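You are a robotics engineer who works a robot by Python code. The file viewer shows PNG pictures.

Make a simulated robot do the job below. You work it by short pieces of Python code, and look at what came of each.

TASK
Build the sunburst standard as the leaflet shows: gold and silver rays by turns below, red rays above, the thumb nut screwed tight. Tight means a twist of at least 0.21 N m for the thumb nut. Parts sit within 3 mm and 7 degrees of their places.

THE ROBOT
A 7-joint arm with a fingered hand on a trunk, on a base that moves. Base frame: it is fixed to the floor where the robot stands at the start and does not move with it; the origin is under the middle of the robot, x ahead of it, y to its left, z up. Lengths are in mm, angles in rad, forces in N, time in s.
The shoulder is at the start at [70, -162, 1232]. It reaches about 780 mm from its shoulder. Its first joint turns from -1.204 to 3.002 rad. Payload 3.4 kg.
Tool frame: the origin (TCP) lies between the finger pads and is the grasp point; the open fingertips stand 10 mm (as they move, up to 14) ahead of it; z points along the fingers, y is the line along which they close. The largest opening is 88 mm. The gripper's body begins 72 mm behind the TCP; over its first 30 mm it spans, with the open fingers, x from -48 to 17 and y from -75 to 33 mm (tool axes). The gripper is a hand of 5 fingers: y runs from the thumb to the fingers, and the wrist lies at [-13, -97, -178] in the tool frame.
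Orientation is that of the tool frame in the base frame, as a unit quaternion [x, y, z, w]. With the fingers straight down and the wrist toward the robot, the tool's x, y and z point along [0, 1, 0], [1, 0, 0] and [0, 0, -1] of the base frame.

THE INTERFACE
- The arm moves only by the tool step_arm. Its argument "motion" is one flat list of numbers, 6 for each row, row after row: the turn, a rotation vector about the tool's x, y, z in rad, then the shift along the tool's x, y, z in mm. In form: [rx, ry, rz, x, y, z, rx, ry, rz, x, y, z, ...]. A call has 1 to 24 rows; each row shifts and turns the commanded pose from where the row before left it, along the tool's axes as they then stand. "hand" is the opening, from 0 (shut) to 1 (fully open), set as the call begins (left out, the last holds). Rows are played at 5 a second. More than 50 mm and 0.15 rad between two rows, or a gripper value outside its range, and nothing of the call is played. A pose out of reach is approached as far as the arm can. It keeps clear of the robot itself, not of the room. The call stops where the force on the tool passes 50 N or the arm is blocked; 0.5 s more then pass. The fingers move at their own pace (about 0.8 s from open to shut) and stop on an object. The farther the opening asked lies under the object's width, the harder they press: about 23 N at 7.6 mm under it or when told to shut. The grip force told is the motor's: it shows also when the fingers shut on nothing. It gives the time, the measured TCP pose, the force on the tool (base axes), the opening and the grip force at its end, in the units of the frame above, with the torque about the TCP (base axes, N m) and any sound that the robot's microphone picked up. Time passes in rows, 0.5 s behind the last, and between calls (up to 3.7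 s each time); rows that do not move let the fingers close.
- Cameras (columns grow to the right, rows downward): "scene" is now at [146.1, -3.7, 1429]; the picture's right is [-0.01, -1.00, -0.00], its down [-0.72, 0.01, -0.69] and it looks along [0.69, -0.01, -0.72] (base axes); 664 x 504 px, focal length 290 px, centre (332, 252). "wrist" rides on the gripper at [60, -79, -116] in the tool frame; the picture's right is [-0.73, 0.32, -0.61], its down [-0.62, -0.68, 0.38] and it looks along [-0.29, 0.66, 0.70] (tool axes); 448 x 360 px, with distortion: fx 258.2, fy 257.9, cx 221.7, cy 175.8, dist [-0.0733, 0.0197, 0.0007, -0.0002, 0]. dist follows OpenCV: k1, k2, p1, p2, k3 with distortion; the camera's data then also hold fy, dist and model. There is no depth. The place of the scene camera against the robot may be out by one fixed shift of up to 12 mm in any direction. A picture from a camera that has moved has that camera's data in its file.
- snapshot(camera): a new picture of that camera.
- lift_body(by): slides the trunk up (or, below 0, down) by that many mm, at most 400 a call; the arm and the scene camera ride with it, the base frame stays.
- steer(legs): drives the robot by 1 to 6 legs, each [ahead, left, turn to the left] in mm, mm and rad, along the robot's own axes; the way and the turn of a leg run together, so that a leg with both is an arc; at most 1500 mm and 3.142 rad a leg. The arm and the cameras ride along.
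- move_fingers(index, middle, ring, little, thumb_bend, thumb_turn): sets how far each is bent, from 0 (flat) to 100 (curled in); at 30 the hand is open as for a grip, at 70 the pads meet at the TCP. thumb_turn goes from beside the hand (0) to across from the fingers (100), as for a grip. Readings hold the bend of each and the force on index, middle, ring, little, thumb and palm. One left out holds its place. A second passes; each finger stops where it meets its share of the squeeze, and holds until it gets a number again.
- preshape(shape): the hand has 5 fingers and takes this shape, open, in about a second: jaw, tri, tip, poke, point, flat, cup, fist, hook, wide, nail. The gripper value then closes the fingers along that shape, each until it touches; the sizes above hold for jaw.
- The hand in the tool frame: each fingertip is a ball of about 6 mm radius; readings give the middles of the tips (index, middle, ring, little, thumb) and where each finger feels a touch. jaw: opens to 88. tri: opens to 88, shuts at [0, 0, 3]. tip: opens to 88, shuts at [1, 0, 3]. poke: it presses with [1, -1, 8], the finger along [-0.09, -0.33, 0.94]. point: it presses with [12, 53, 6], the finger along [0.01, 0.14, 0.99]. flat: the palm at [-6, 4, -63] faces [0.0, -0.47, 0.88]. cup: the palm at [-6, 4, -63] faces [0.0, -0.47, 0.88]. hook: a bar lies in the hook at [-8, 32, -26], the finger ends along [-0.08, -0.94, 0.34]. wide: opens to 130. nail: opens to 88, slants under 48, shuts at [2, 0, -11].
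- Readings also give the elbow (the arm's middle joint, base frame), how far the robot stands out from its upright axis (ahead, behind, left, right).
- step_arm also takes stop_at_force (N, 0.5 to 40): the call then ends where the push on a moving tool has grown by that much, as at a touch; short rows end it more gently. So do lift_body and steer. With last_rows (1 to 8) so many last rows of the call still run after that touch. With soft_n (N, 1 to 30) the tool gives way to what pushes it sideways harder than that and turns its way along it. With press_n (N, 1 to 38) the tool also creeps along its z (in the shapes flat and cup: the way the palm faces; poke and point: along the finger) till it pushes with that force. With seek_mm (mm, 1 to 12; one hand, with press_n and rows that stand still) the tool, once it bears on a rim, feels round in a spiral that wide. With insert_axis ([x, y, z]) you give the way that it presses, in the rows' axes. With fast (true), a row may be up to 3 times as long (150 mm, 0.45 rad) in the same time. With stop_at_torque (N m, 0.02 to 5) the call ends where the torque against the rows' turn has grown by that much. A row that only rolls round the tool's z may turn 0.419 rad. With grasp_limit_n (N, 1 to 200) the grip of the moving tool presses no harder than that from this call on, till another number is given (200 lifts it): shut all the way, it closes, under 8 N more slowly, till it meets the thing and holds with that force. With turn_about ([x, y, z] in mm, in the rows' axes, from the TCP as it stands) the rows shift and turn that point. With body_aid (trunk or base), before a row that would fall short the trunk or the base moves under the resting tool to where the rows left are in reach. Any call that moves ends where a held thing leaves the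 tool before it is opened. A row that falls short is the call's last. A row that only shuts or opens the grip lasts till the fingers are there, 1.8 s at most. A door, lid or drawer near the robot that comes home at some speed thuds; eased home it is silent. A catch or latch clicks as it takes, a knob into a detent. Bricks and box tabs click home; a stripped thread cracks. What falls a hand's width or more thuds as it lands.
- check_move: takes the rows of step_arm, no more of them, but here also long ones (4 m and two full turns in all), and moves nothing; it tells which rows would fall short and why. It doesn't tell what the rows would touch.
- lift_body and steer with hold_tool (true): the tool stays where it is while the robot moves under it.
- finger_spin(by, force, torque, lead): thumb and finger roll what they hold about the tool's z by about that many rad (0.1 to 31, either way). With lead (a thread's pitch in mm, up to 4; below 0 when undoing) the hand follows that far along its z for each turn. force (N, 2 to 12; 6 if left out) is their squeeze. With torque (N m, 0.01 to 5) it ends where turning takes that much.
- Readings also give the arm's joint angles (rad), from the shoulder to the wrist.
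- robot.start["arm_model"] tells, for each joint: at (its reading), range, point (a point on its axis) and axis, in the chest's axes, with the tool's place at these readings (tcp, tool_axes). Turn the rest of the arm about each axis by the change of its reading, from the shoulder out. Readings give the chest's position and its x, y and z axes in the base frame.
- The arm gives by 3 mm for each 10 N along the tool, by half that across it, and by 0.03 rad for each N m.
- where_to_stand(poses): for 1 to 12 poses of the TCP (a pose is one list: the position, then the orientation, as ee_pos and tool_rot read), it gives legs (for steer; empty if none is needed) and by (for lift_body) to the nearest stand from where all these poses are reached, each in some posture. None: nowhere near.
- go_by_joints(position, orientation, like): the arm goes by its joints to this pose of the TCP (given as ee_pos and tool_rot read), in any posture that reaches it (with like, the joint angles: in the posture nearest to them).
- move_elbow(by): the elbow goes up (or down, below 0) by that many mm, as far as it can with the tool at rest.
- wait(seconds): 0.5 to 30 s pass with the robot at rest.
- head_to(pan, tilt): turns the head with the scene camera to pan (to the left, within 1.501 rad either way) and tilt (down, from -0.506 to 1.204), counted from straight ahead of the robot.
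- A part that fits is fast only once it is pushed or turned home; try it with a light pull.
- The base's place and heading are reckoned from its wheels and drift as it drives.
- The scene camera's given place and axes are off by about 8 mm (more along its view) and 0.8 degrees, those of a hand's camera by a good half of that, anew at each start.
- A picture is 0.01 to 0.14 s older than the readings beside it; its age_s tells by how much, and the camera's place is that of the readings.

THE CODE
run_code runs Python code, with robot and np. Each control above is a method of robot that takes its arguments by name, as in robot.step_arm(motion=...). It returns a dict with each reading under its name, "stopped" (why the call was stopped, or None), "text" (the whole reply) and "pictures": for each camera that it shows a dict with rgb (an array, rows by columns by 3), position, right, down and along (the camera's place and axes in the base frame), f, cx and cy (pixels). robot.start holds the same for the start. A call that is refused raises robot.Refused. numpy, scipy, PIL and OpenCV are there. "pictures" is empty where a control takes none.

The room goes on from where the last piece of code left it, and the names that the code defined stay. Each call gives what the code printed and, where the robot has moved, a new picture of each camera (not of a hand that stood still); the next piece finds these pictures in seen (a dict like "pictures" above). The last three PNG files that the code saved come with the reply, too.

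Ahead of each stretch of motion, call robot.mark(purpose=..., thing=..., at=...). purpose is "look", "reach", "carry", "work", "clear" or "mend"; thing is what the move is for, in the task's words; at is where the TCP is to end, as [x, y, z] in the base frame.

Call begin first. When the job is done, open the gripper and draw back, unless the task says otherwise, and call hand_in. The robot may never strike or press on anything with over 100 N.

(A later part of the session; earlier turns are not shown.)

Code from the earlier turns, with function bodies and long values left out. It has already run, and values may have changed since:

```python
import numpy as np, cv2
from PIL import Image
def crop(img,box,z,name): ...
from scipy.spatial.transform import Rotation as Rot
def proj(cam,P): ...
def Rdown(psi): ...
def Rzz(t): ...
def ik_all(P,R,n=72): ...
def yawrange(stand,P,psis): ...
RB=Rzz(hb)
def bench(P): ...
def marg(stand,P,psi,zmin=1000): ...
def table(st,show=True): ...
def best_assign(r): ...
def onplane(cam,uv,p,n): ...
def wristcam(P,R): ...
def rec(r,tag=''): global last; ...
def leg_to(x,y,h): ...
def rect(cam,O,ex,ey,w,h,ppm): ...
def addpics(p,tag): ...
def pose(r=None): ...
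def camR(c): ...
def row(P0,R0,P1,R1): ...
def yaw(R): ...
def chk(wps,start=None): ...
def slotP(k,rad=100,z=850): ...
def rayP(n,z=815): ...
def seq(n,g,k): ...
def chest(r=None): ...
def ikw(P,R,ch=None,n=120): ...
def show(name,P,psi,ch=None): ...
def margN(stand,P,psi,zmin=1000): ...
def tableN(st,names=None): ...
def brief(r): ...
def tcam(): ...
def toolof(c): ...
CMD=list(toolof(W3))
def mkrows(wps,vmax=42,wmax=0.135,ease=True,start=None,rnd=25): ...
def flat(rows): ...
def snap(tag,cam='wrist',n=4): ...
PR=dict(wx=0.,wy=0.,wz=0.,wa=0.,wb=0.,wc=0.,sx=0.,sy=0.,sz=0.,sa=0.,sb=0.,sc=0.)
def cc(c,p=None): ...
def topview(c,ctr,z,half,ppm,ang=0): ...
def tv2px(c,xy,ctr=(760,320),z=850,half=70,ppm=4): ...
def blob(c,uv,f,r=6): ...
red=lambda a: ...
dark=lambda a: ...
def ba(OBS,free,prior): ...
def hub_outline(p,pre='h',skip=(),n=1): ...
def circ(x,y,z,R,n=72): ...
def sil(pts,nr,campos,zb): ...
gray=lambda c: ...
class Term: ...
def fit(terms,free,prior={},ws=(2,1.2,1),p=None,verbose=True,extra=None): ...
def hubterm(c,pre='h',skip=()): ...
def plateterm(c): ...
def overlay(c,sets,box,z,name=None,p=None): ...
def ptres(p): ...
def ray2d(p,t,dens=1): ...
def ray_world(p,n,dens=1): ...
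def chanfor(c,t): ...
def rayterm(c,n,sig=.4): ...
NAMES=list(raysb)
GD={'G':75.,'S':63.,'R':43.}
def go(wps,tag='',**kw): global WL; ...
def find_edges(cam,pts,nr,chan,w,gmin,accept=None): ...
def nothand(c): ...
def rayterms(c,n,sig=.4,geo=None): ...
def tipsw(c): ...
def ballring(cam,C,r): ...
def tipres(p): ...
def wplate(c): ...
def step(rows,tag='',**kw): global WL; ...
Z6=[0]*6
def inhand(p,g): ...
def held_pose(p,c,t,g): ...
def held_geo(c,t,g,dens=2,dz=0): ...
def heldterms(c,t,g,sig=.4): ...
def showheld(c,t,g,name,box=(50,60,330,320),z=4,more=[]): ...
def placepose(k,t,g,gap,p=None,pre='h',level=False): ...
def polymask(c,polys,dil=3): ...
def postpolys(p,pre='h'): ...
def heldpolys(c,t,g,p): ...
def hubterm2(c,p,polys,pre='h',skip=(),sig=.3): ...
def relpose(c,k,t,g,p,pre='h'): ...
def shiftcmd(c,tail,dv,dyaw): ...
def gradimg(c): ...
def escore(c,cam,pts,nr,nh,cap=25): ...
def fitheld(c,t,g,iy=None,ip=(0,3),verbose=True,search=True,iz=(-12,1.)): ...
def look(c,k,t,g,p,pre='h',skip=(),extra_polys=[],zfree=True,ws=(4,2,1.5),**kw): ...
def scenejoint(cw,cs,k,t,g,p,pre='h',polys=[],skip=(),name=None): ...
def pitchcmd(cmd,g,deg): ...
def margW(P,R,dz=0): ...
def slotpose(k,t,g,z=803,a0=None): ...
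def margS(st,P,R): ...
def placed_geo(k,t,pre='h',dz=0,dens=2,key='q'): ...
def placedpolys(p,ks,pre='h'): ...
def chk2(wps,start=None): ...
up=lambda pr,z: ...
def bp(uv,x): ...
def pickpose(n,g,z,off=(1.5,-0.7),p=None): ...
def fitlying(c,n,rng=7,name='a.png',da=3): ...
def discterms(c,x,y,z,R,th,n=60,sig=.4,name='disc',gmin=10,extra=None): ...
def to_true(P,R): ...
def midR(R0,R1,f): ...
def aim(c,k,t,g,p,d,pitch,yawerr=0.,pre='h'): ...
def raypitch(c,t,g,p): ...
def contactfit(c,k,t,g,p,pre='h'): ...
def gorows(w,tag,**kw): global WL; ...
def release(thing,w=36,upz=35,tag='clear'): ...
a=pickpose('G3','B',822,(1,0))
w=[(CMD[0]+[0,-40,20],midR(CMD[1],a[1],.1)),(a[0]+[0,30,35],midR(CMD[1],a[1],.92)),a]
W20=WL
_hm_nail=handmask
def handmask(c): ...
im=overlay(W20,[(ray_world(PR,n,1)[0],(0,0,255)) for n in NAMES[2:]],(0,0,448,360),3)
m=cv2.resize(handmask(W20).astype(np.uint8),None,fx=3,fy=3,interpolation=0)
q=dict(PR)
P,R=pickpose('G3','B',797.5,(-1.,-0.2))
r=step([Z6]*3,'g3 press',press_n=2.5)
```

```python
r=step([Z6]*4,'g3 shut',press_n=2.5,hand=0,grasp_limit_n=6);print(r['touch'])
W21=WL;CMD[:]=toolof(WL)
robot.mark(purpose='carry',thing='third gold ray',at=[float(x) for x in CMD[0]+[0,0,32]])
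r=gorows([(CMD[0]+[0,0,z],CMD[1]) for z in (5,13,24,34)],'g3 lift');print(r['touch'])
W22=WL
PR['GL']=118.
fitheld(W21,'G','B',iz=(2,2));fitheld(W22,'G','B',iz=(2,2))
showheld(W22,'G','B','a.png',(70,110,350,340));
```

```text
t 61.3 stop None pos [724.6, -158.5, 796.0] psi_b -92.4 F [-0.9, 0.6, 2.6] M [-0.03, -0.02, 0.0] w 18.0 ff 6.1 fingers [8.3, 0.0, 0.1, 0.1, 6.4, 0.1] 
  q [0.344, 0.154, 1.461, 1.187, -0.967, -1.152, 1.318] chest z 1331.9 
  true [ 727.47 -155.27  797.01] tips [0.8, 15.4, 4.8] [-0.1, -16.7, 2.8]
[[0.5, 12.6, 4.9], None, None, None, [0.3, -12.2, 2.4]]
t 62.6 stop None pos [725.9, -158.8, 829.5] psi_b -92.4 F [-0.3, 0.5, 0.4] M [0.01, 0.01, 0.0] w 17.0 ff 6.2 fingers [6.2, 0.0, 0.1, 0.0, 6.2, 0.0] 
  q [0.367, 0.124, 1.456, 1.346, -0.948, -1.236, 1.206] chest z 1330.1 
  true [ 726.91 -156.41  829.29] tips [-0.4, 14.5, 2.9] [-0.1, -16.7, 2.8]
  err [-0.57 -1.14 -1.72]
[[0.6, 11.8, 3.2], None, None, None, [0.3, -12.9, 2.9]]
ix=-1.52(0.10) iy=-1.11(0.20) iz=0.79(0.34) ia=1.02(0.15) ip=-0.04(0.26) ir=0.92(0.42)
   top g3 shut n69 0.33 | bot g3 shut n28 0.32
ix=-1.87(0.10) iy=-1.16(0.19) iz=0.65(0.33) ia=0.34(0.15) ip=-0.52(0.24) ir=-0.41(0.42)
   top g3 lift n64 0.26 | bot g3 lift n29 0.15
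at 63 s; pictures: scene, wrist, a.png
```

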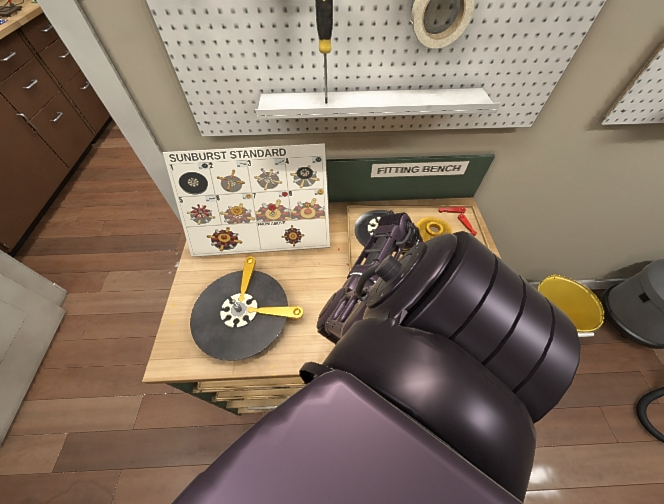

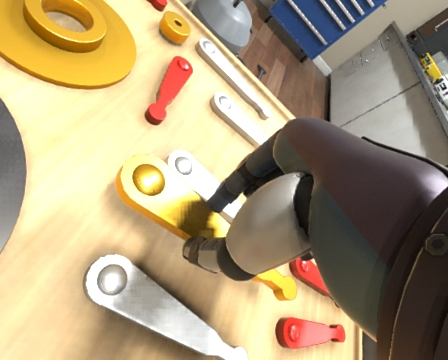

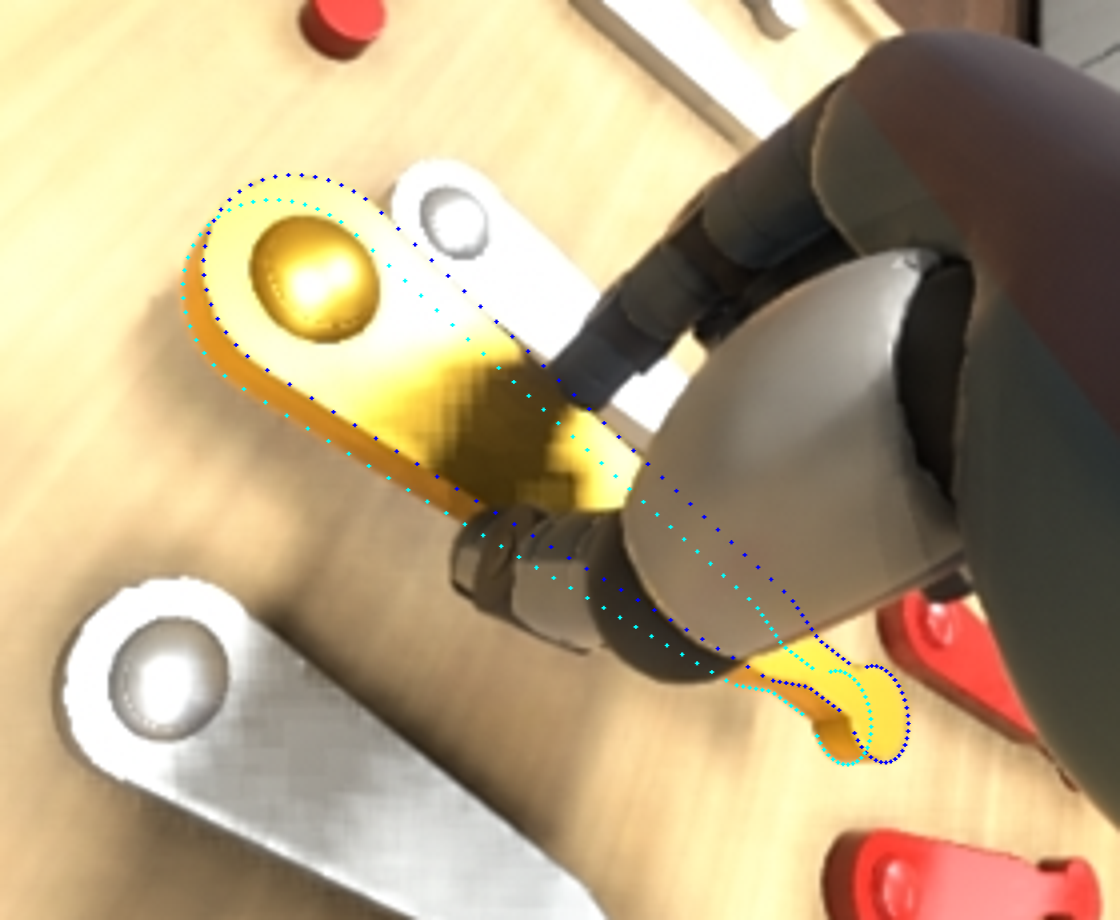

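```python
def placepose2(k,t,g,d,pitch,p=None,pre='h'):
    p=p or PR;a=np.radians(p[pre+'a']+45*k);o,Mi=inhand(p,g)
    R=Rdown(a+(np.pi/2 if g=='A' else -np.pi/2));x=(R@Mi)[:,0];pt=np.radians(pitch);xd=np.array([np.cos(a)*np.cos(pt),np.sin(a)*np.cos(pt),np.sin(pt)])
    R=Rot.align_vectors([xd],[x])[0].as_matrix()@R;Rw=R@Mi;tail=R@o-Rw[:,0]*GD[t]-Rw[:,2]*p['rth']
    K=np.array([p[pre+'x']+p['Rk']*np.cos(a),p[pre+'y']+p['Rk']*np.sin(a),p[pre+'z']])+Rzz(a)@np.array(d,float)
    return K-tail,R
def carrypath(goal,g,k,dpsi,zc=868,out=20,pre='h'):
    """waypoints from CMD to goal, turning by about dpsi (rad) through the air"""
    P0,R0=CMD;P1,R1=goal;a=np.radians(PR[pre+'a']+45*k);y0=yaw(R0);y1=yaw(R1);y1+=2*np.pi*round((y0+dpsi-y1)/(2*np.pi))
    A=np.array([P0[0],P0[1],max(P0[2],zc-15)]);B=P1+[out*np.cos(a),out*np.sin(a),0];B[2]=max(zc,P1[2]+10)
    w=[(A,R0)] if A[2]>P0[2]+5 else []
    for f in (.25,.5,.75,1):w.append((A+(B-A)*f,Rdown(y0+(y1-y0)*f*.94)))
    return w+[goal]
def postclear(w,t,g):
    rows,out=mkrows(w);o,Mi=inhand(PR,g);best=1e9
    for P,R in out:
        pts=[P+R@(o+Mi[:,0]*(x-GD[t])) for x in np.linspace(0,PR[t+'L'],8)]+[P+R@np.array(v,float) for v in ((0,25,0),(0,-25,0),(0,45,-30),(0,-50,-30),(-40,0,-40),(-40,30,-40))]
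        for q in pts:
            dz=max(0,q[2]-8-872);best=min(best,np.hypot(np.hypot(q[0]-PR['hx'],q[1]-PR['hy']),dz))
    return len(rows),round(best)
PR.update(hx=752.,hy=332.,hz=817.3,ha=-18.78)
goal=placepose2(4,'G','B',(5,0,10),5.);w=carrypath(goal,'B',4,np.pi);print(postclear(w,'G','B'))
robot.mark(purpose='carry',thing='third gold ray',at=[float(x) for x in goal[0]-[0,0,22]])
r=go(w,'g3 over')
fitheld(WL,'G','B',iz=(1,1.5));p=dict(PR)
showheld(WL,'G','B','a.png',(0,0,448,360),3,[(hub_outline(p,n=2)[0],(255,0,0)),(circ(p['hx'],p['hy'],p['hz']-8.3,123.6,120)[0],(0,255,0))]);
```

```text
(26, 35)
NOT MOVED would fall short: row 10, 11, 12, 13, 14, 15, 16, 17, 18, 19, 20, 21, 22, 23, 24 (row 10: the arm would meet the robot's body; short by 12.0 mm and 0.07 rad; another posture of the arm reaches the last pose; with body_aid the robot looks for a place from which the rows are in reach)
fingertips at the last pose, as now bent (base frame): [[648.0, 381.0, 838.0], [653.0, 361.0, 889.0], [665.0, 354.0, 893.0], [675.0, 350.0, 897.0], [637.0, 351.0, 838.0]]
ix=-1.87(0.10) iy=-1.18(0.19) iz=0.63(0.33) ia=0.35(0.15) ip=-0.53(0.24) ir=-0.40(0.42)
   top g3 lift n64 0.26 | bot g3 lift n29 0.15
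at 63 s; pictures: scene, wrist, a.png
```

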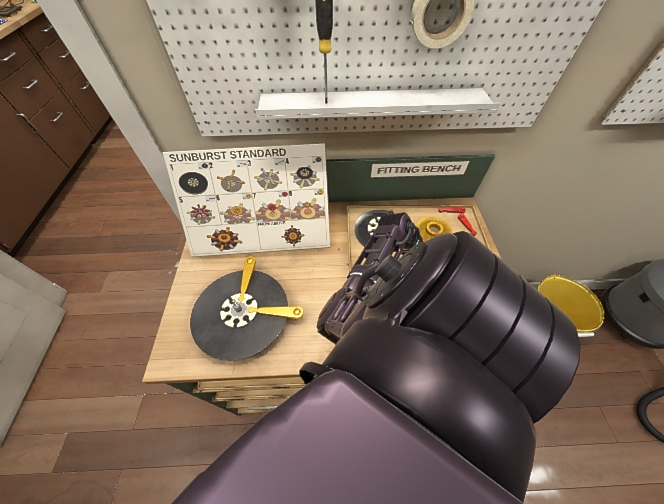

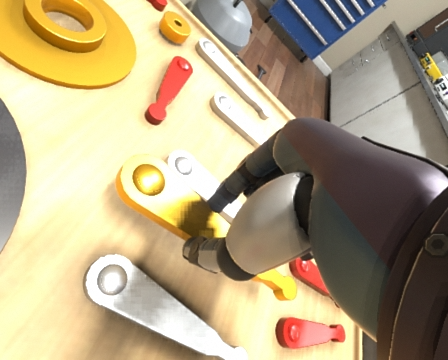

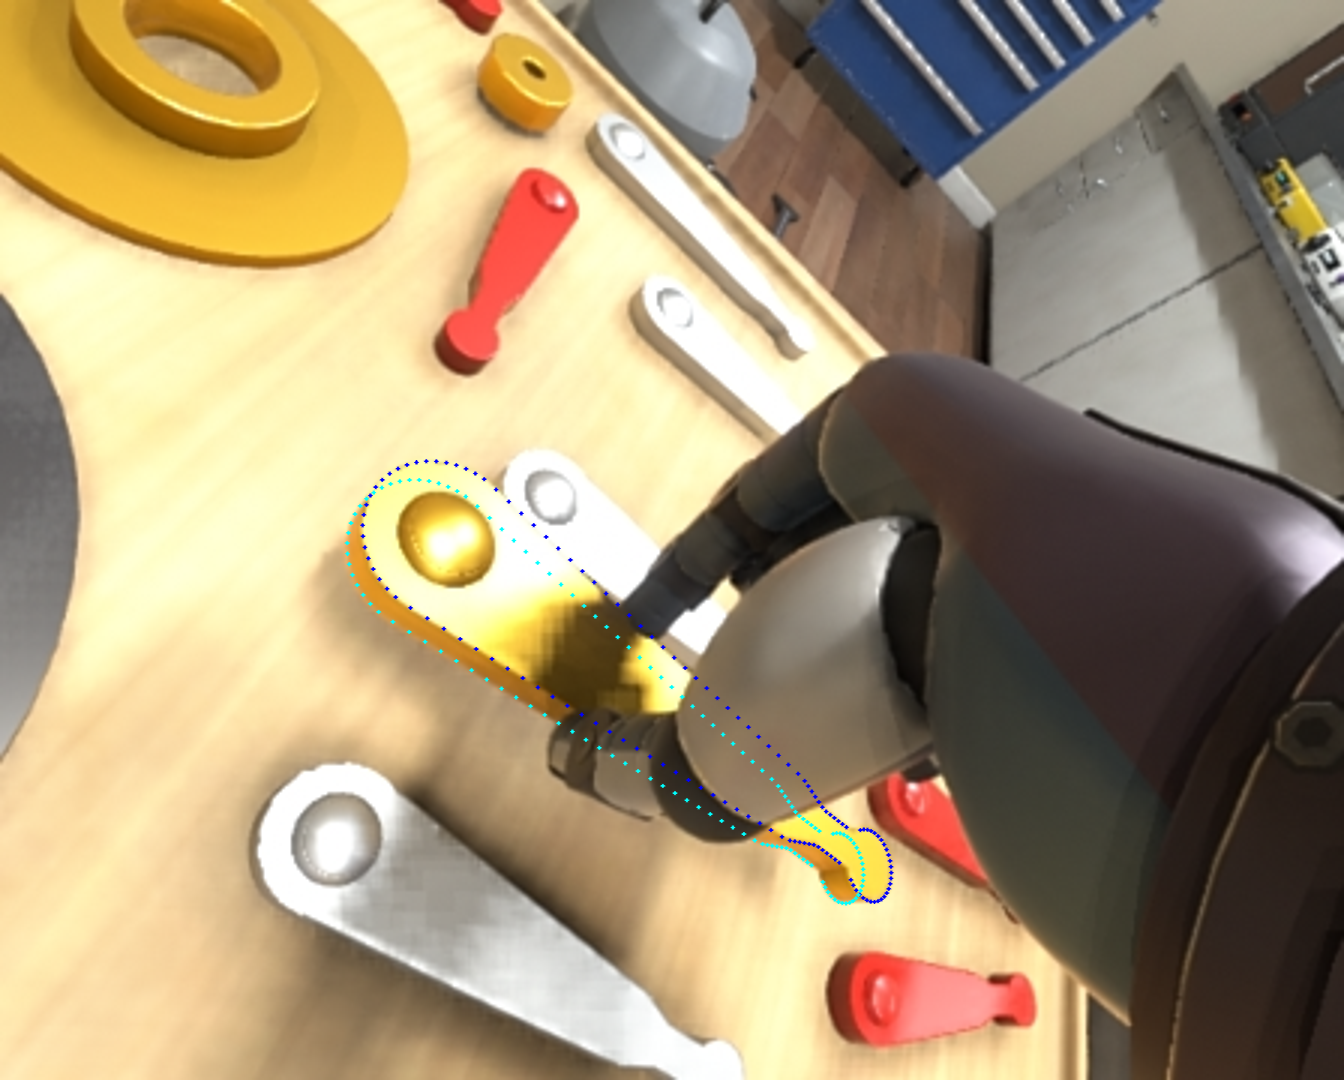

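```python
def reach_ok(w):
    rows,out=mkrows(w)
    if len(rows)>24:
        idx=np.unique(np.linspace(0,len(out)-1,25).round().astype(int));rows=[row(*out[a],*out[b]) for a,b in zip(idx[:-1],idx[1:])]
    return robot.check_move(motion=flat(rows))['text'].split('\n')[0]
def carrypath(goal,g,k,dpsi,zc=868,out=20,pre='h',ex=1.,bulge=0.,zb=0.):
    P0,R0=CMD;P1,R1=goal;a=np.radians(PR[pre+'a']+45*k);y0=yaw(R0);y1=yaw(R1);y1+=2*np.pi*round((y0+dpsi-y1)/(2*np.pi))
    A=np.array([P0[0],P0[1],max(P0[2],zc-15)]);B=P1+[out*np.cos(a),out*np.sin(a),0];B[2]=max(zc,P1[2]+10)
    w=[(A,R0)] if A[2]>P0[2]+5 else []
    for f in (1/6,2/6,.5,4/6,5/6,1):
        fp=f**ex;w.append((A+(B-A)*fp+(RB[:,0]*bulge+[0,0,zb])*np.sin(np.pi*f),Rdown(y0+(y1-y0)*f*.95)))
    return w+[goal]
for ex in (1,1.5,2.2):
    for bulge in (0,50,100):
        w=carrypath(goal,'B',4,np.pi,ex=ex,bulge=bulge);print(ex,bulge,postclear(w,'G','B'),reach_ok(w)[:170])
```

```text
1 0 (26, 35) would fall short: row 10, 11, 12, 13, 14, 15, 16, 17, 18, 19, 20, 21, 22, 23, 24 (row 10: the arm would meet the robot's body; short by 11.0 mm and 0.052 rad; another pos
1 50 (26, 35) every row is in reach
1 100 (26, 35) every row is in reach
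1.5 0 (26, 35) every row is in reach
1.5 50 (26, 35) every row is in reach
1.5 100 (26, 35) every row is in reach
2.2 0 (26, 35) every row is in reach
2.2 50 (26, 35) every row is in reach
2.2 100 (27, 35) every row is in reach
at 63 s; pictures: scene, wrist
```

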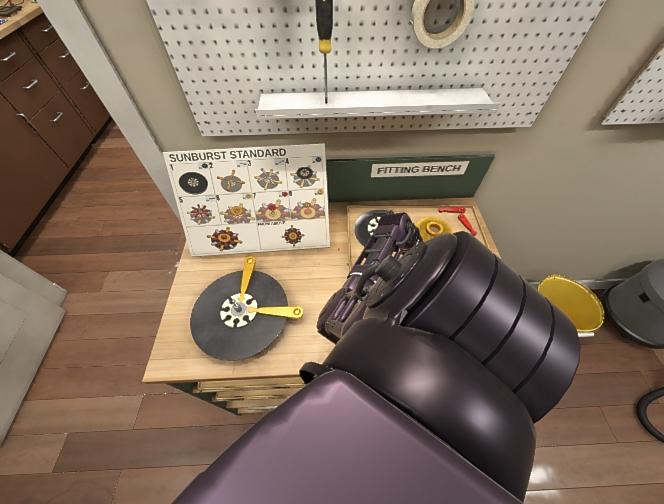

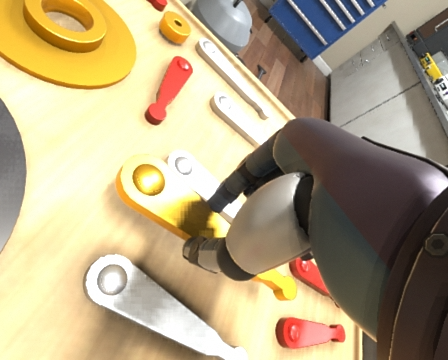

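```python
w=carrypath(goal,'B',4,np.pi,ex=1.5);print(len(mkrows(w,48,.149)[0]))
r=go(w,'g3 over',vmax=48,wmax=.149)
fitheld(WL,'G','B',iz=(1,1.5));p=dict(PR)
showheld(WL,'G','B','a.png',(0,0,448,360),3,[(hub_outline(p,n=2)[0],(255,0,0)),(circ(p['hx'],p['hy'],p['hz']-8.3,123.6,120)[0],(0,255,0))]);
```

```text
23
t 67.8 stop None pos [643.7, 365.8, 842.7] psi_b 86.1 F [0.1, -0.1, -0.2] M [0.0, -0.01, 0.02] w 17.4 ff 5.9 fingers [6.0, 0.1, 0.1, 0.1, 5.8, 0.1] 
  q [0.08, 0.485, -0.579, 1.74, 0.539, -0.897, -0.019] chest z 1331.8 
  true [644.89 366.12 840.79] err [-1.64 -2.92 -2.01] rot mrad [-4.57  4.67  3.15] tips [-0.4, 14.5, 2.9] [-0.1, -16.7, 2.8]
ix=-1.32(0.07) iy=-1.02(0.17) iz=0.06(0.30) ia=0.62(0.14) ip=-0.89(0.22) ir=0.29(0.41)
   top g3 over n72 0.26 | bot g3 over n27 0.34
at 68 s; pictures: scene, wrist, a.png
```

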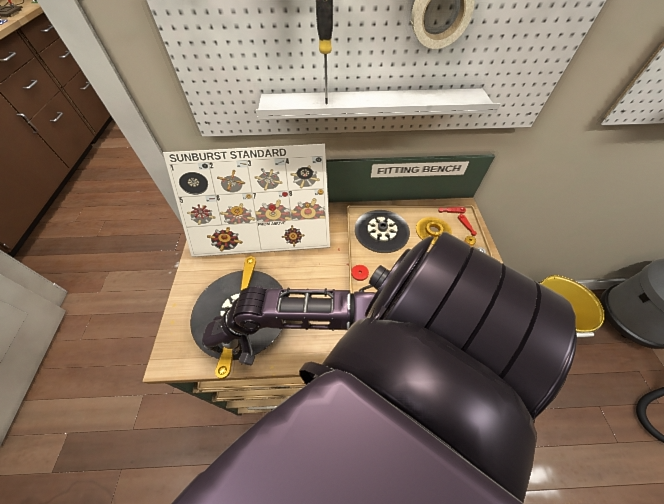

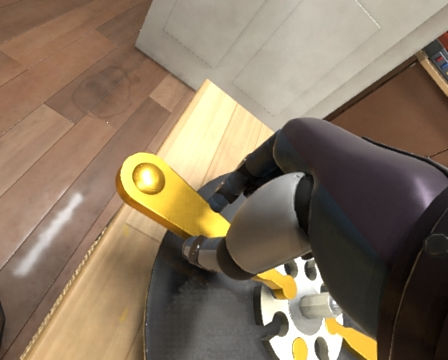

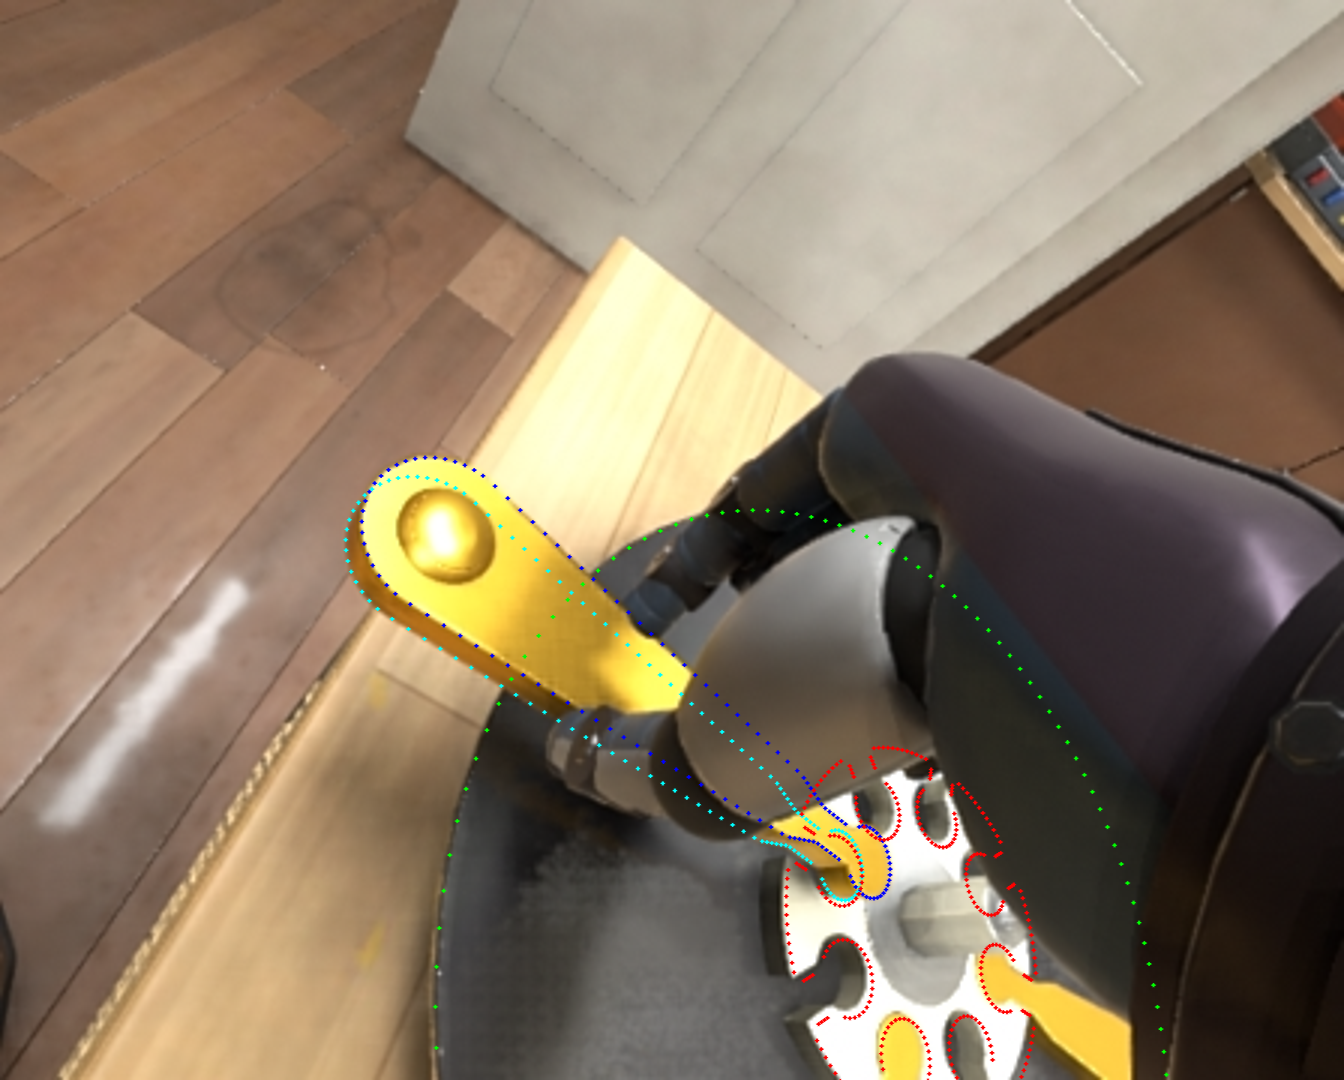

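```python
PLACED=[(0,'G'),(6,'G')]
def lookB(k,t,g,p,ws=(4,2,1.5),name='a.png',pre='h',iz=(0.6,1.5),ip=(0,4)):
    o=look(WL,k,t,g,p,pre=pre,extra_polys=placedpolys(p,PLACED,pre),ws=ws,iz=iz,ip=ip);print('pitch %.1f'%raypitch(WL,t,g,p))
    u,v=proj(cc(WL),o[4])[0].astype(int);u=min(max(u,60),388);v=min(max(v,55),305)
    showheld(WL,t,g,name,(u-60,v-55,u+60,v+55),9,[(hub_outline(p,pre,n=2)[0],(255,0,0))]);return o
d,ye,los,M,tail=lookB(4,'G','B',p)
```

```text
ix=-1.32(0.07) iy=-1.04(0.17) iz=0.04(0.30) ia=0.63(0.14) ip=-0.91(0.22) ir=0.31(0.41)
   top g3 over n72 0.27 | bot g3 over n27 0.33
hx=752.44(0.29) hy=333.42(0.05) ha=-18.85(0.09) hz=815.20(0.28)
   hub g3 over n106 0.30
tail-key [ 6.21  4.28 10.02] yaw 0.51 los [-0.85 -0.55 -1.  ] hits at [-2.3  -1.25  0.  ]
pitch 5.6
at 68 s; pictures: a.png
```

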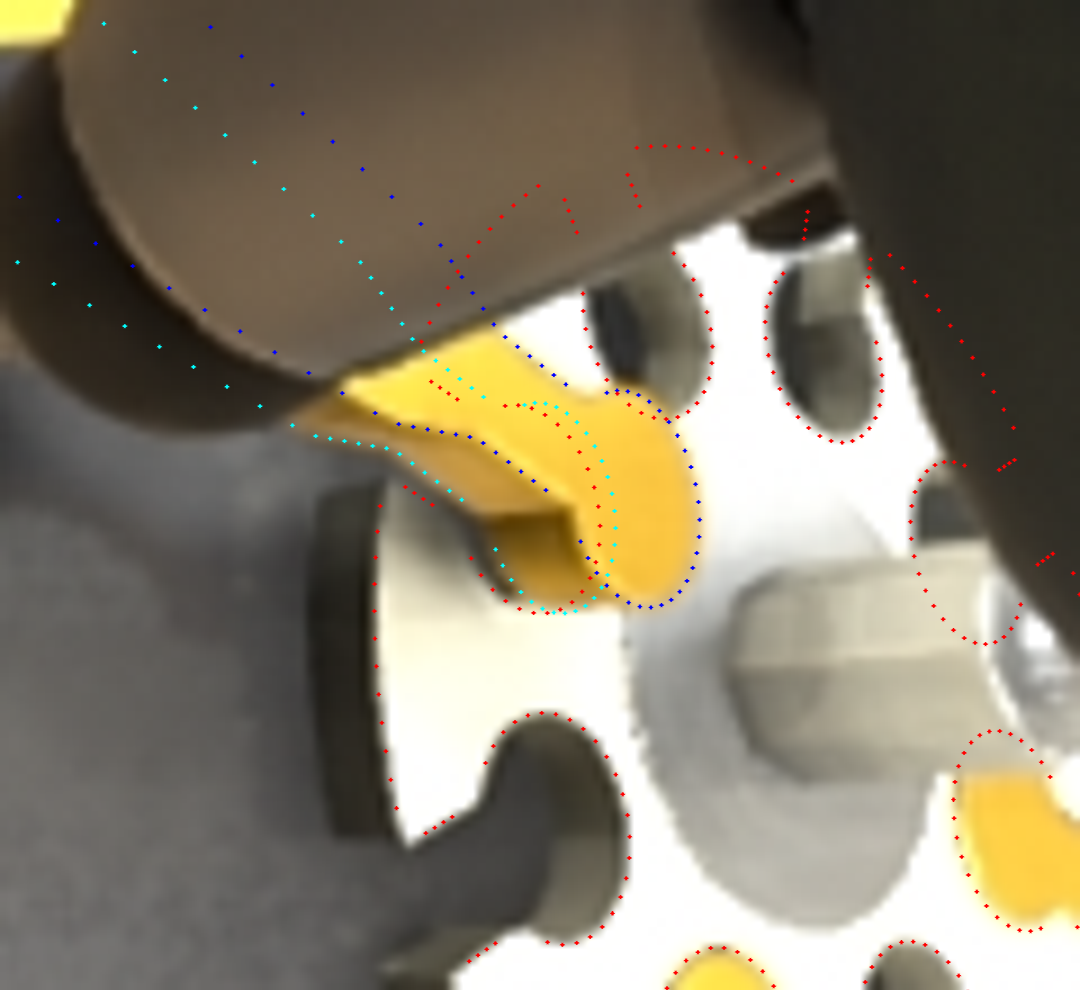

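```python
def seq_to(c,k,t,g,p,ds,pre='h'):
    return [aim(c,k,t,g,p,d[:3],d[3],0.,pre) for d in ds]
h=np.array([1.0,0,0])
ds=[list(h-los*z)+[5.5] for z in (5.5,2.,0.3,-1.2)]
r=gorows(seq_to(WL,4,'G','B',p,ds),'g3 near')
d,ye,los,M,tail=lookB(4,'G','B',p)
```

```text
t 68.9 stop None pos [650.7, 371.0, 829.3] psi_b 85.7 F [0.3, 0.6, -1.2] M [0.01, 0.02, -0.04] w 18.2 ff 5.8 fingers [6.3, 0.0, 0.0, 0.0, 6.3, 0.1] 
  q [0.103, 0.468, -0.588, 1.667, 0.553, -0.857, -0.044] chest z 1331.8 
  true [653.   369.51 829.48] tips [0.9, 15.1, 3.0] [-1.2, -16.2, 2.2]
  err [-1.24 -2.84 -2.02]
ix=-1.22(0.08) iy=-1.06(0.17) iz=-0.10(0.31) ia=3.64(0.14) ip=1.80(0.23) ir=0.28(0.43)
   top g3 near n72 0.25 | bot g3 near n27 0.48
hx=752.99(0.24) hy=332.57(0.06) ha=-19.04(0.09) hz=816.27(0.23)
   hub g3 near n100 0.24
tail-key [-0.   -5.32  1.31] yaw 3.18 los [-0.88 -0.59 -1.  ] hits at [-1.16 -6.09  0.  ]
pitch 2.8
at 69 s; pictures: scene, wrist, a.png
```

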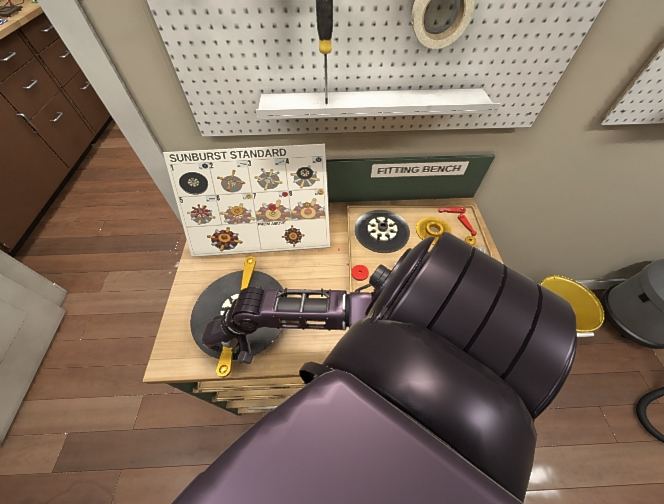

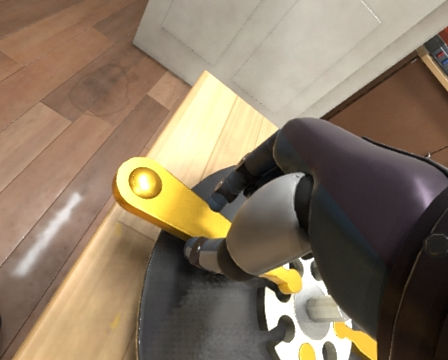

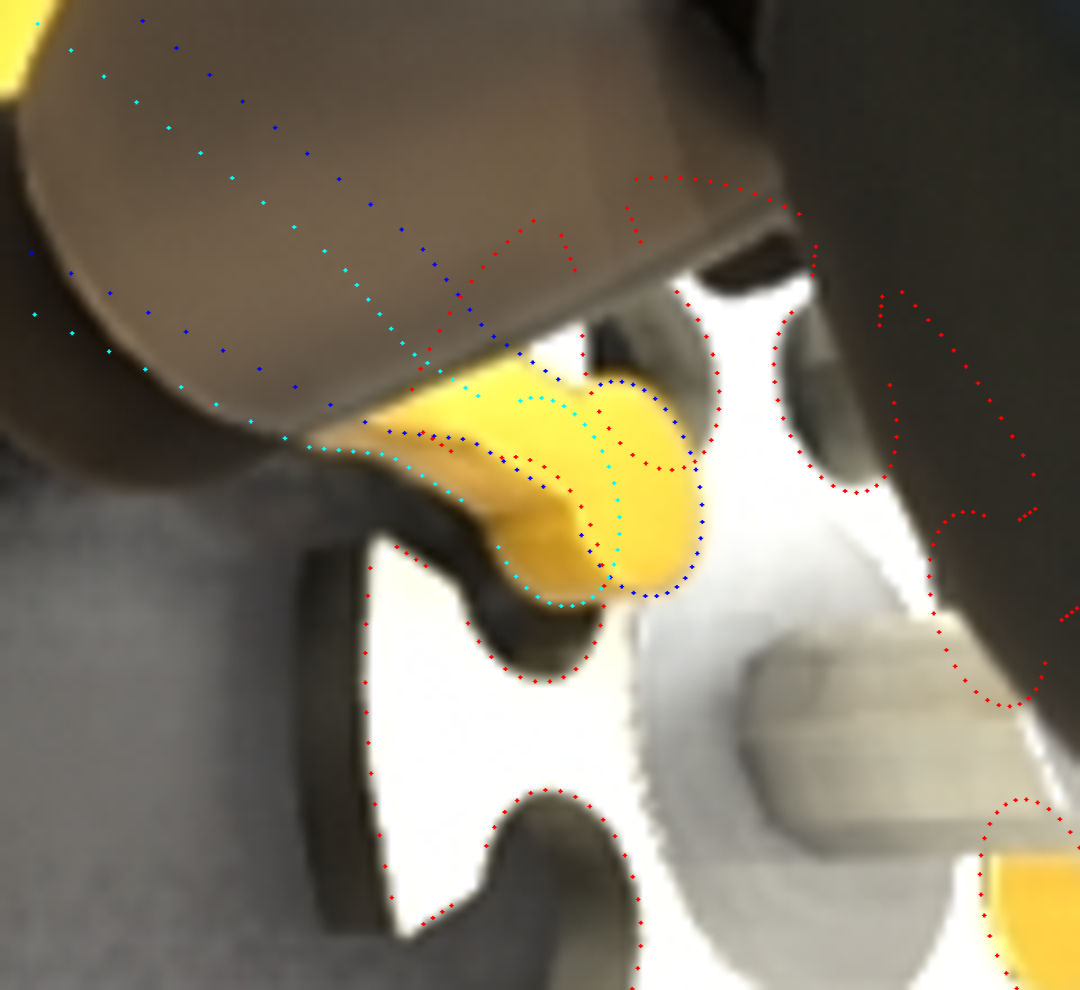

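```python
def oncontact(c,k,t,g,p,pre='h'):
    """slide the estimate of the held ray along the line of sight until it rests on the hub"""
    d,ye,los,M,tail=relpose(c,k,t,g,p,pre);pt=np.radians(raypitch(c,t,g,p));gap=(5*np.tan(pt) if pt>0 else -15*np.tan(pt))
    dv=M@(los*(d[2]-gap));q=dict(p)
    for ax,v in zip('xyz',dv):q[pre+ax]-=v
    print('on contact',relpose(c,k,t,g,q,pre)[0]);return q
q=oncontact(WL,4,'G','B',p)
ds=[(0.6,-3.5,0.,3.2),(0.9,-1.6,-.6,3.6),(0.8,-.3,-1.3,4.),(0.6,0.9,-2.2,4.2),(0.1,1.2,-3.2,4.2),(-0.2,0.2,-4.4,4.),(0,0,-6,3.5)]
r=gorows(seq_to(WL,4,'G','B',q,ds),'g3 in')
d,ye,los,M,tail=lookB(4,'G','B',p)
```

```text
on contact [-0.94 -5.95  0.25]
t 70.6 stop None pos [650.7, 369.2, 824.1] psi_b 82.5 F [0.0, -0.6, 0.5] M [-0.03, -0.01, 0.04] w 17.6 ff 6.0 fingers [6.1, 0.0, 0.0, 0.1, 6.1, 0.1] 
  q [0.077, 0.447, -0.564, 1.663, 0.51, -0.846, 0.003] chest z 1331.8 
  true [649.97 368.02 824.88] tips [0.4, 13.5, 3.8] [-0.5, -16.6, 3.8]
  err [-2.91 -2.98 -1.24]
ix=-1.00(0.08) iy=-1.18(0.17) iz=0.14(0.31) ia=3.57(0.14) ip=1.81(0.23) ir=-0.11(0.44)
   top g3 in n69 0.21 | bot g3 in n20 0.35
hx=751.11(0.23) hy=332.28(0.05) ha=-18.91(0.09) hz=816.43(0.20)
   hub g3 in n94 0.24
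tail-key [ 1.04  0.57 -4.55] yaw -0.29 los [-0.89 -0.53 -1.  ] hits at [5.09 3.   0.  ]
pitch 3.5
at 71 s; pictures: scene, wrist, a.png
```

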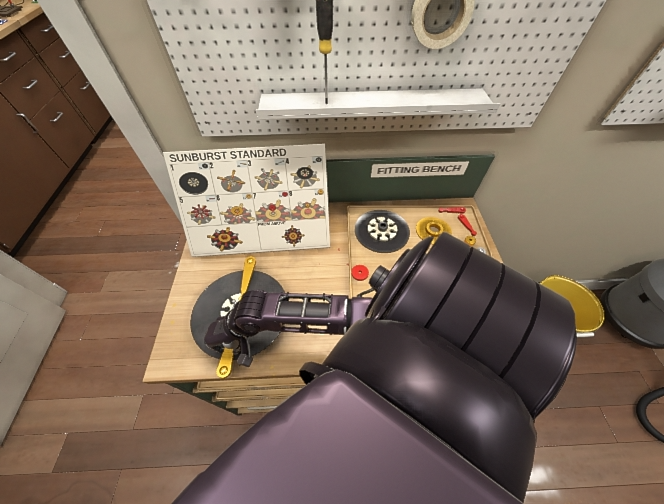

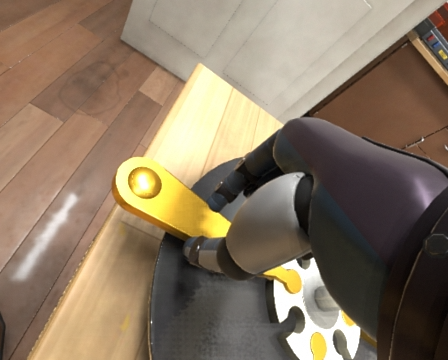

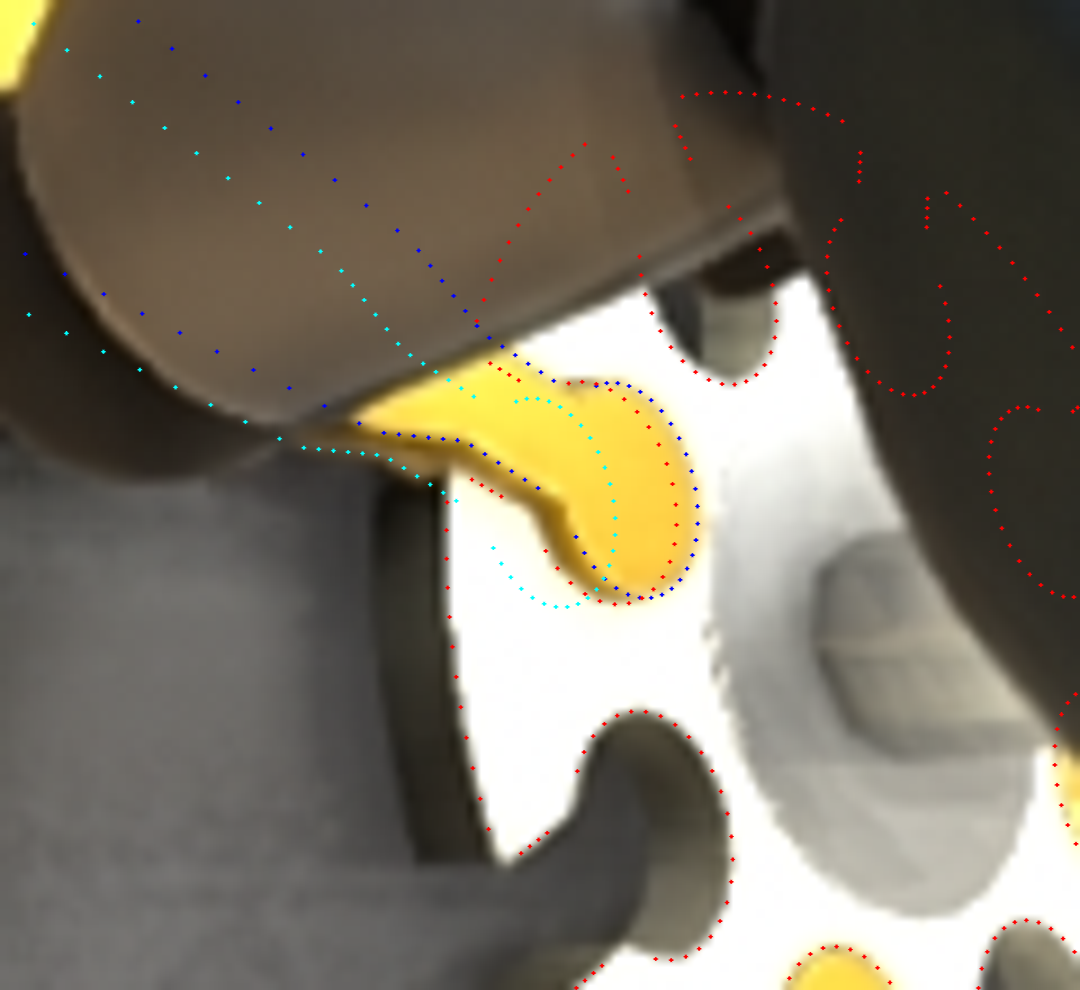

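```python
def lay(k,t,g,p,d0,zt,tag,pre='h'):
    """level the ray about its head and sink until the TCP is at zt over the hub's top"""
    pt=raypitch(WL,t,g,p);z0=toolof(WL)[0][2];w=aim(WL,k,t,g,p,d0,0.,0.,pre)
    w=(np.array([w[0][0],w[0][1],CMD[0][2]+p[pre+'z']+zt-z0]),w[1])
    n=max(2,int(np.ceil(abs(w[0][2]-CMD[0][2])/2.5)))
    r=gorows([(CMD[0]+(w[0]-CMD[0])*f,midR(CMD[1],w[1],f)) for f in np.linspace(0,1,n+1)[1:]],tag);print(r['touch']);return r
r=lay(4,'G','B',p,d,2.5,'g3 lay')
r=release('third gold ray',w=33,tag='g3 clear');PLACED.append((4,'G'))
```

```text
t 71.7 stop None pos [650.3, 369.0, 817.9] psi_b 82.6 F [0.5, 0.3, 0.4] M [0.03, -0.02, 0.05] w 18.9 ff 6.3 fingers [6.8, 0.0, 0.0, 0.0, 6.2, 0.0] 
  q [0.061, 0.422, -0.569, 1.662, 0.405, -0.841, 0.019] chest z 1331.8 
  true [650.61 368.79 818.58] tips [0.4, 13.5, 3.8] [-0.5, -16.6, 3.8]
  err [-1.52 -2.06 -1.59]
[[0.4, 12.3, 3.7], None, None, None, [1.3, -12.6, 2.3]]
t 73.8 stop None pos [649.1, 368.3, 855.1] psi_b 82.5 F [-0.4, -0.1, 0.5] M [0.01, 0.03, 0.02] w 33.4 ff 0.1 fingers [0.0, 0.0, 0.1, 0.0, 0.0, 0.1] 
  q [0.051, 0.443, -0.55, 1.815, 0.36, -0.969, 0.07] chest z 1331.8 
  true [650.09 368.57 853.21] tips [-0.1, 22.8, 3.1] [-0.1, -23.0, 4.1]
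  err [-2.04 -2.28 -1.96]
at 74 s; pictures: scene, wrist
```

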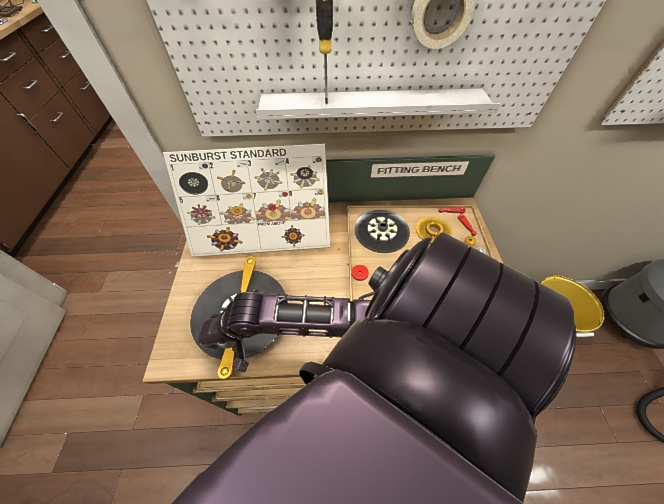

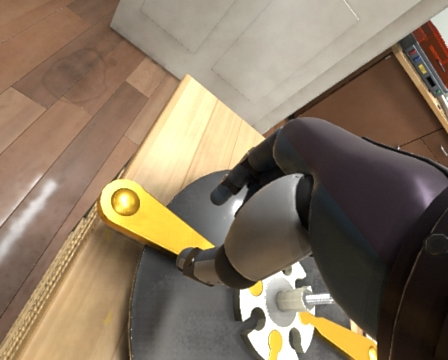

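```python
def airpath(start,goal,dpsi,zc=868,ex=1.,bulge=0.,zb=0.,n=6,off=(0,0,0),rise=True):
    P0,R0=start;P1,R1=goal;y0=yaw(R0);y1=yaw(R1);y1+=2*np.pi*round((y0+dpsi-y1)/(2*np.pi))
    A=np.array([P0[0],P0[1],max(P0[2],zc-20)]);B=P1+np.array(off,float);B[2]=max(zc,P1[2]+8)
    w=[(A,R0)] if A[2]>P0[2]+5 else []
    for f in np.linspace(0,1,n+1)[1:]:
        fp=f**ex if ex>0 else 1-(1-f)**(-ex);w.append((A+(B-A)*fp+(RB[:,0]*bulge+[0,0,zb])*np.sin(np.pi*f),Rdown(y0+(y1-y0)*f*.96)))
    return w+[goal]
PR['G4x']-=0;PR['G4y']+=5.5
for n in ('R1','R3','R4','R5','R7','R8'):PR[n+'y']+=5.5
CMD[:]=toolof(WL)
a=pickpose('G4','B',822,(-1,-.2));b=slotpose(2,'G','B',820)
for ex,bu in ((1,0),(-1.5,0),(-1.5,50),(1,60)):
    w1=airpath(CMD,a,-np.pi,ex=ex,bulge=bu);print(ex,bu,reach_ok(w1)[:200])
    for ex2,bu2 in ((1,0),(1.5,0),(1.5,60),(1,80)):
        w2=airpath(up(a,-26),up(b,20),np.pi/2,ex=ex2,bulge=bu2);print('    ',ex2,bu2,chk2(w1+[up(a,-26)]+w2+[b])[:260])
```

```text
1 0 every row is in reach
     1 0 would fall short: row 11, 13, 14, 15, 16, 17 (row 11: the arm would meet the robot's body; short by 39.0 mm and 0.087 rad; another posture of the arm reaches the last pose; with body_aid the robot looks for a place from which the rows are in reach)
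     1.5 0 would fall short: row 13, 14, 15, 16, 17 (row 13: the arm would meet the robot's body; short by 61.0 mm and 0.122 rad; another posture of the arm reaches the last pose; with body_aid the robot looks for a place from which the rows are in reach)
     1.5 60 would fall short: row 15 (row 15: the arm would meet the robot's body; short by 143.0 mm and 0.227 rad; another posture of the arm reaches the last pose; with body_aid the robot looks for a place from which the rows are in reach)
     1 80 every row is in reach
-1.5 0 every row is in reach
     1 0 would fall short: row 11, 12, 13, 14, 15, 16, 17 (row 11: the arm would meet the robot's body; short by 44.0 mm and 0.105 rad; another posture of the arm reaches the last pose; with body_aid the robot looks for a place from which the rows are in reach)
     1.5 0 would fall short: row 13, 14, 15, 16, 17 (row 13: the arm would meet the robot's body; short by 60.0 mm and 0.122 rad; another posture of the arm reaches the last pose; with body_aid the robot looks for a place from which the rows are in reach)
     1.5 60 every row is in reach
     1 80 every row is in reach
-1.5 50 every row is in reach
     1 0 would fall short: row 11, 12, 13, 14, 15, 16, 17 (row 11: the arm would meet the robot's body; short by 44.0 mm and 0.105 rad; another posture of the arm reaches the last pose; with body_aid the robot looks for a place from which the rows are in reach)
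     1.5 0 would fall short: row 13, 14, 15, 16, 17 (row 13: the arm would meet the robot's body; short by 61.0 mm and 0.122 rad; another posture of the arm reaches the last pose; with body_aid the robot looks for a place from which the rows are in reach)
     1.5 60 every row is in reach
     1 80 every row is in reach
1 60 every row is in reach
     1 0 would fall short: row 11, 12, 13, 14, 15, 16, 17 (row 11: the arm would meet the robot's body; short by 44.0 mm and 0.105 rad; another posture of the arm reaches the last pose; with body_aid the robot looks for a place from which the rows are in reach)
     1.5 0 would fall short: row 13, 14, 15, 16, 17 (row 13: the arm would meet the robot's body; short by 63.0 mm and 0.122 rad; another posture of the arm reaches the last pose; with body_aid the robot looks for a place from which the rows are in reach)
     1.5 60 would fall short: row 15 (row 15: the arm would meet the robot's body; short by 135.0 mm and 0.209 rad; another posture of the arm reaches the last pose; with body_aid the robot looks for a place from which the rows are in reach)
     1 80 every row is in reach
at 74 s; pictures: scene, wrist
```

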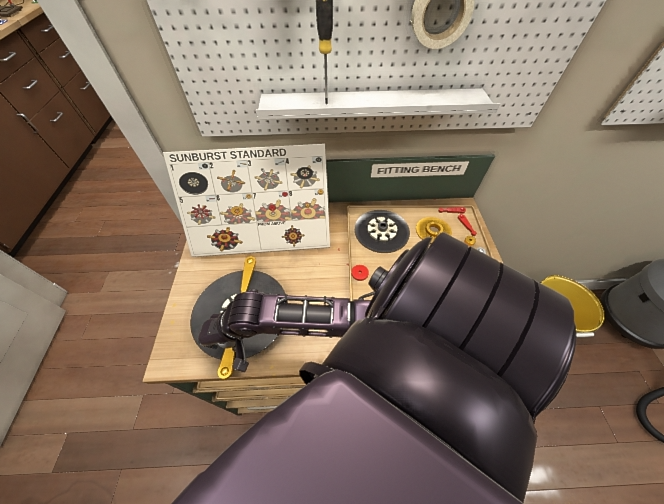

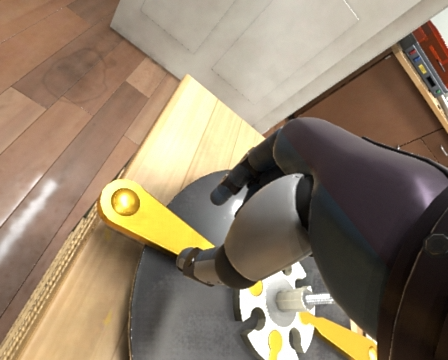

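```python
robot.mark(purpose='reach',thing='fourth gold ray',at=[float(x) for x in a[0]-[0,0,26]])
r=go(airpath(CMD,a,-np.pi,ex=-1.3),'g4 hover',vmax=48,wmax=.149)
fitlying(WL,'G4',rng=8)
```

```text
t 79.2 stop None pos [614.7, -227.4, 822.8] psi_b -92.5 F [-0.8, -0.5, -0.7] M [0.02, -0.01, 0.0] w 33.5 ff 0.1 fingers [0.0, 0.0, 0.0, 0.1, 0.1, 0.0] 
  q [0.005, 0.079, 1.477, 1.513, -0.571, -1.278, 1.119] chest z 1331.2 
  true [ 616.43 -224.    823.86] err [3.29 2.41 1.86] rot mrad [3.59 0.97 8.46] tips [-0.1, 22.8, 3.1] [-0.1, -23.0, 4.1]
G4x=541.94(0.10) G4y=-203.63(0.15) G4a=-17.58(0.09)
   G4 g4 hover n61 0.44 | G4b g4 hover n28 0.50
moved by 0.9 -1.1 0.6
at 79 s; pictures: scene, wrist, a.png
```

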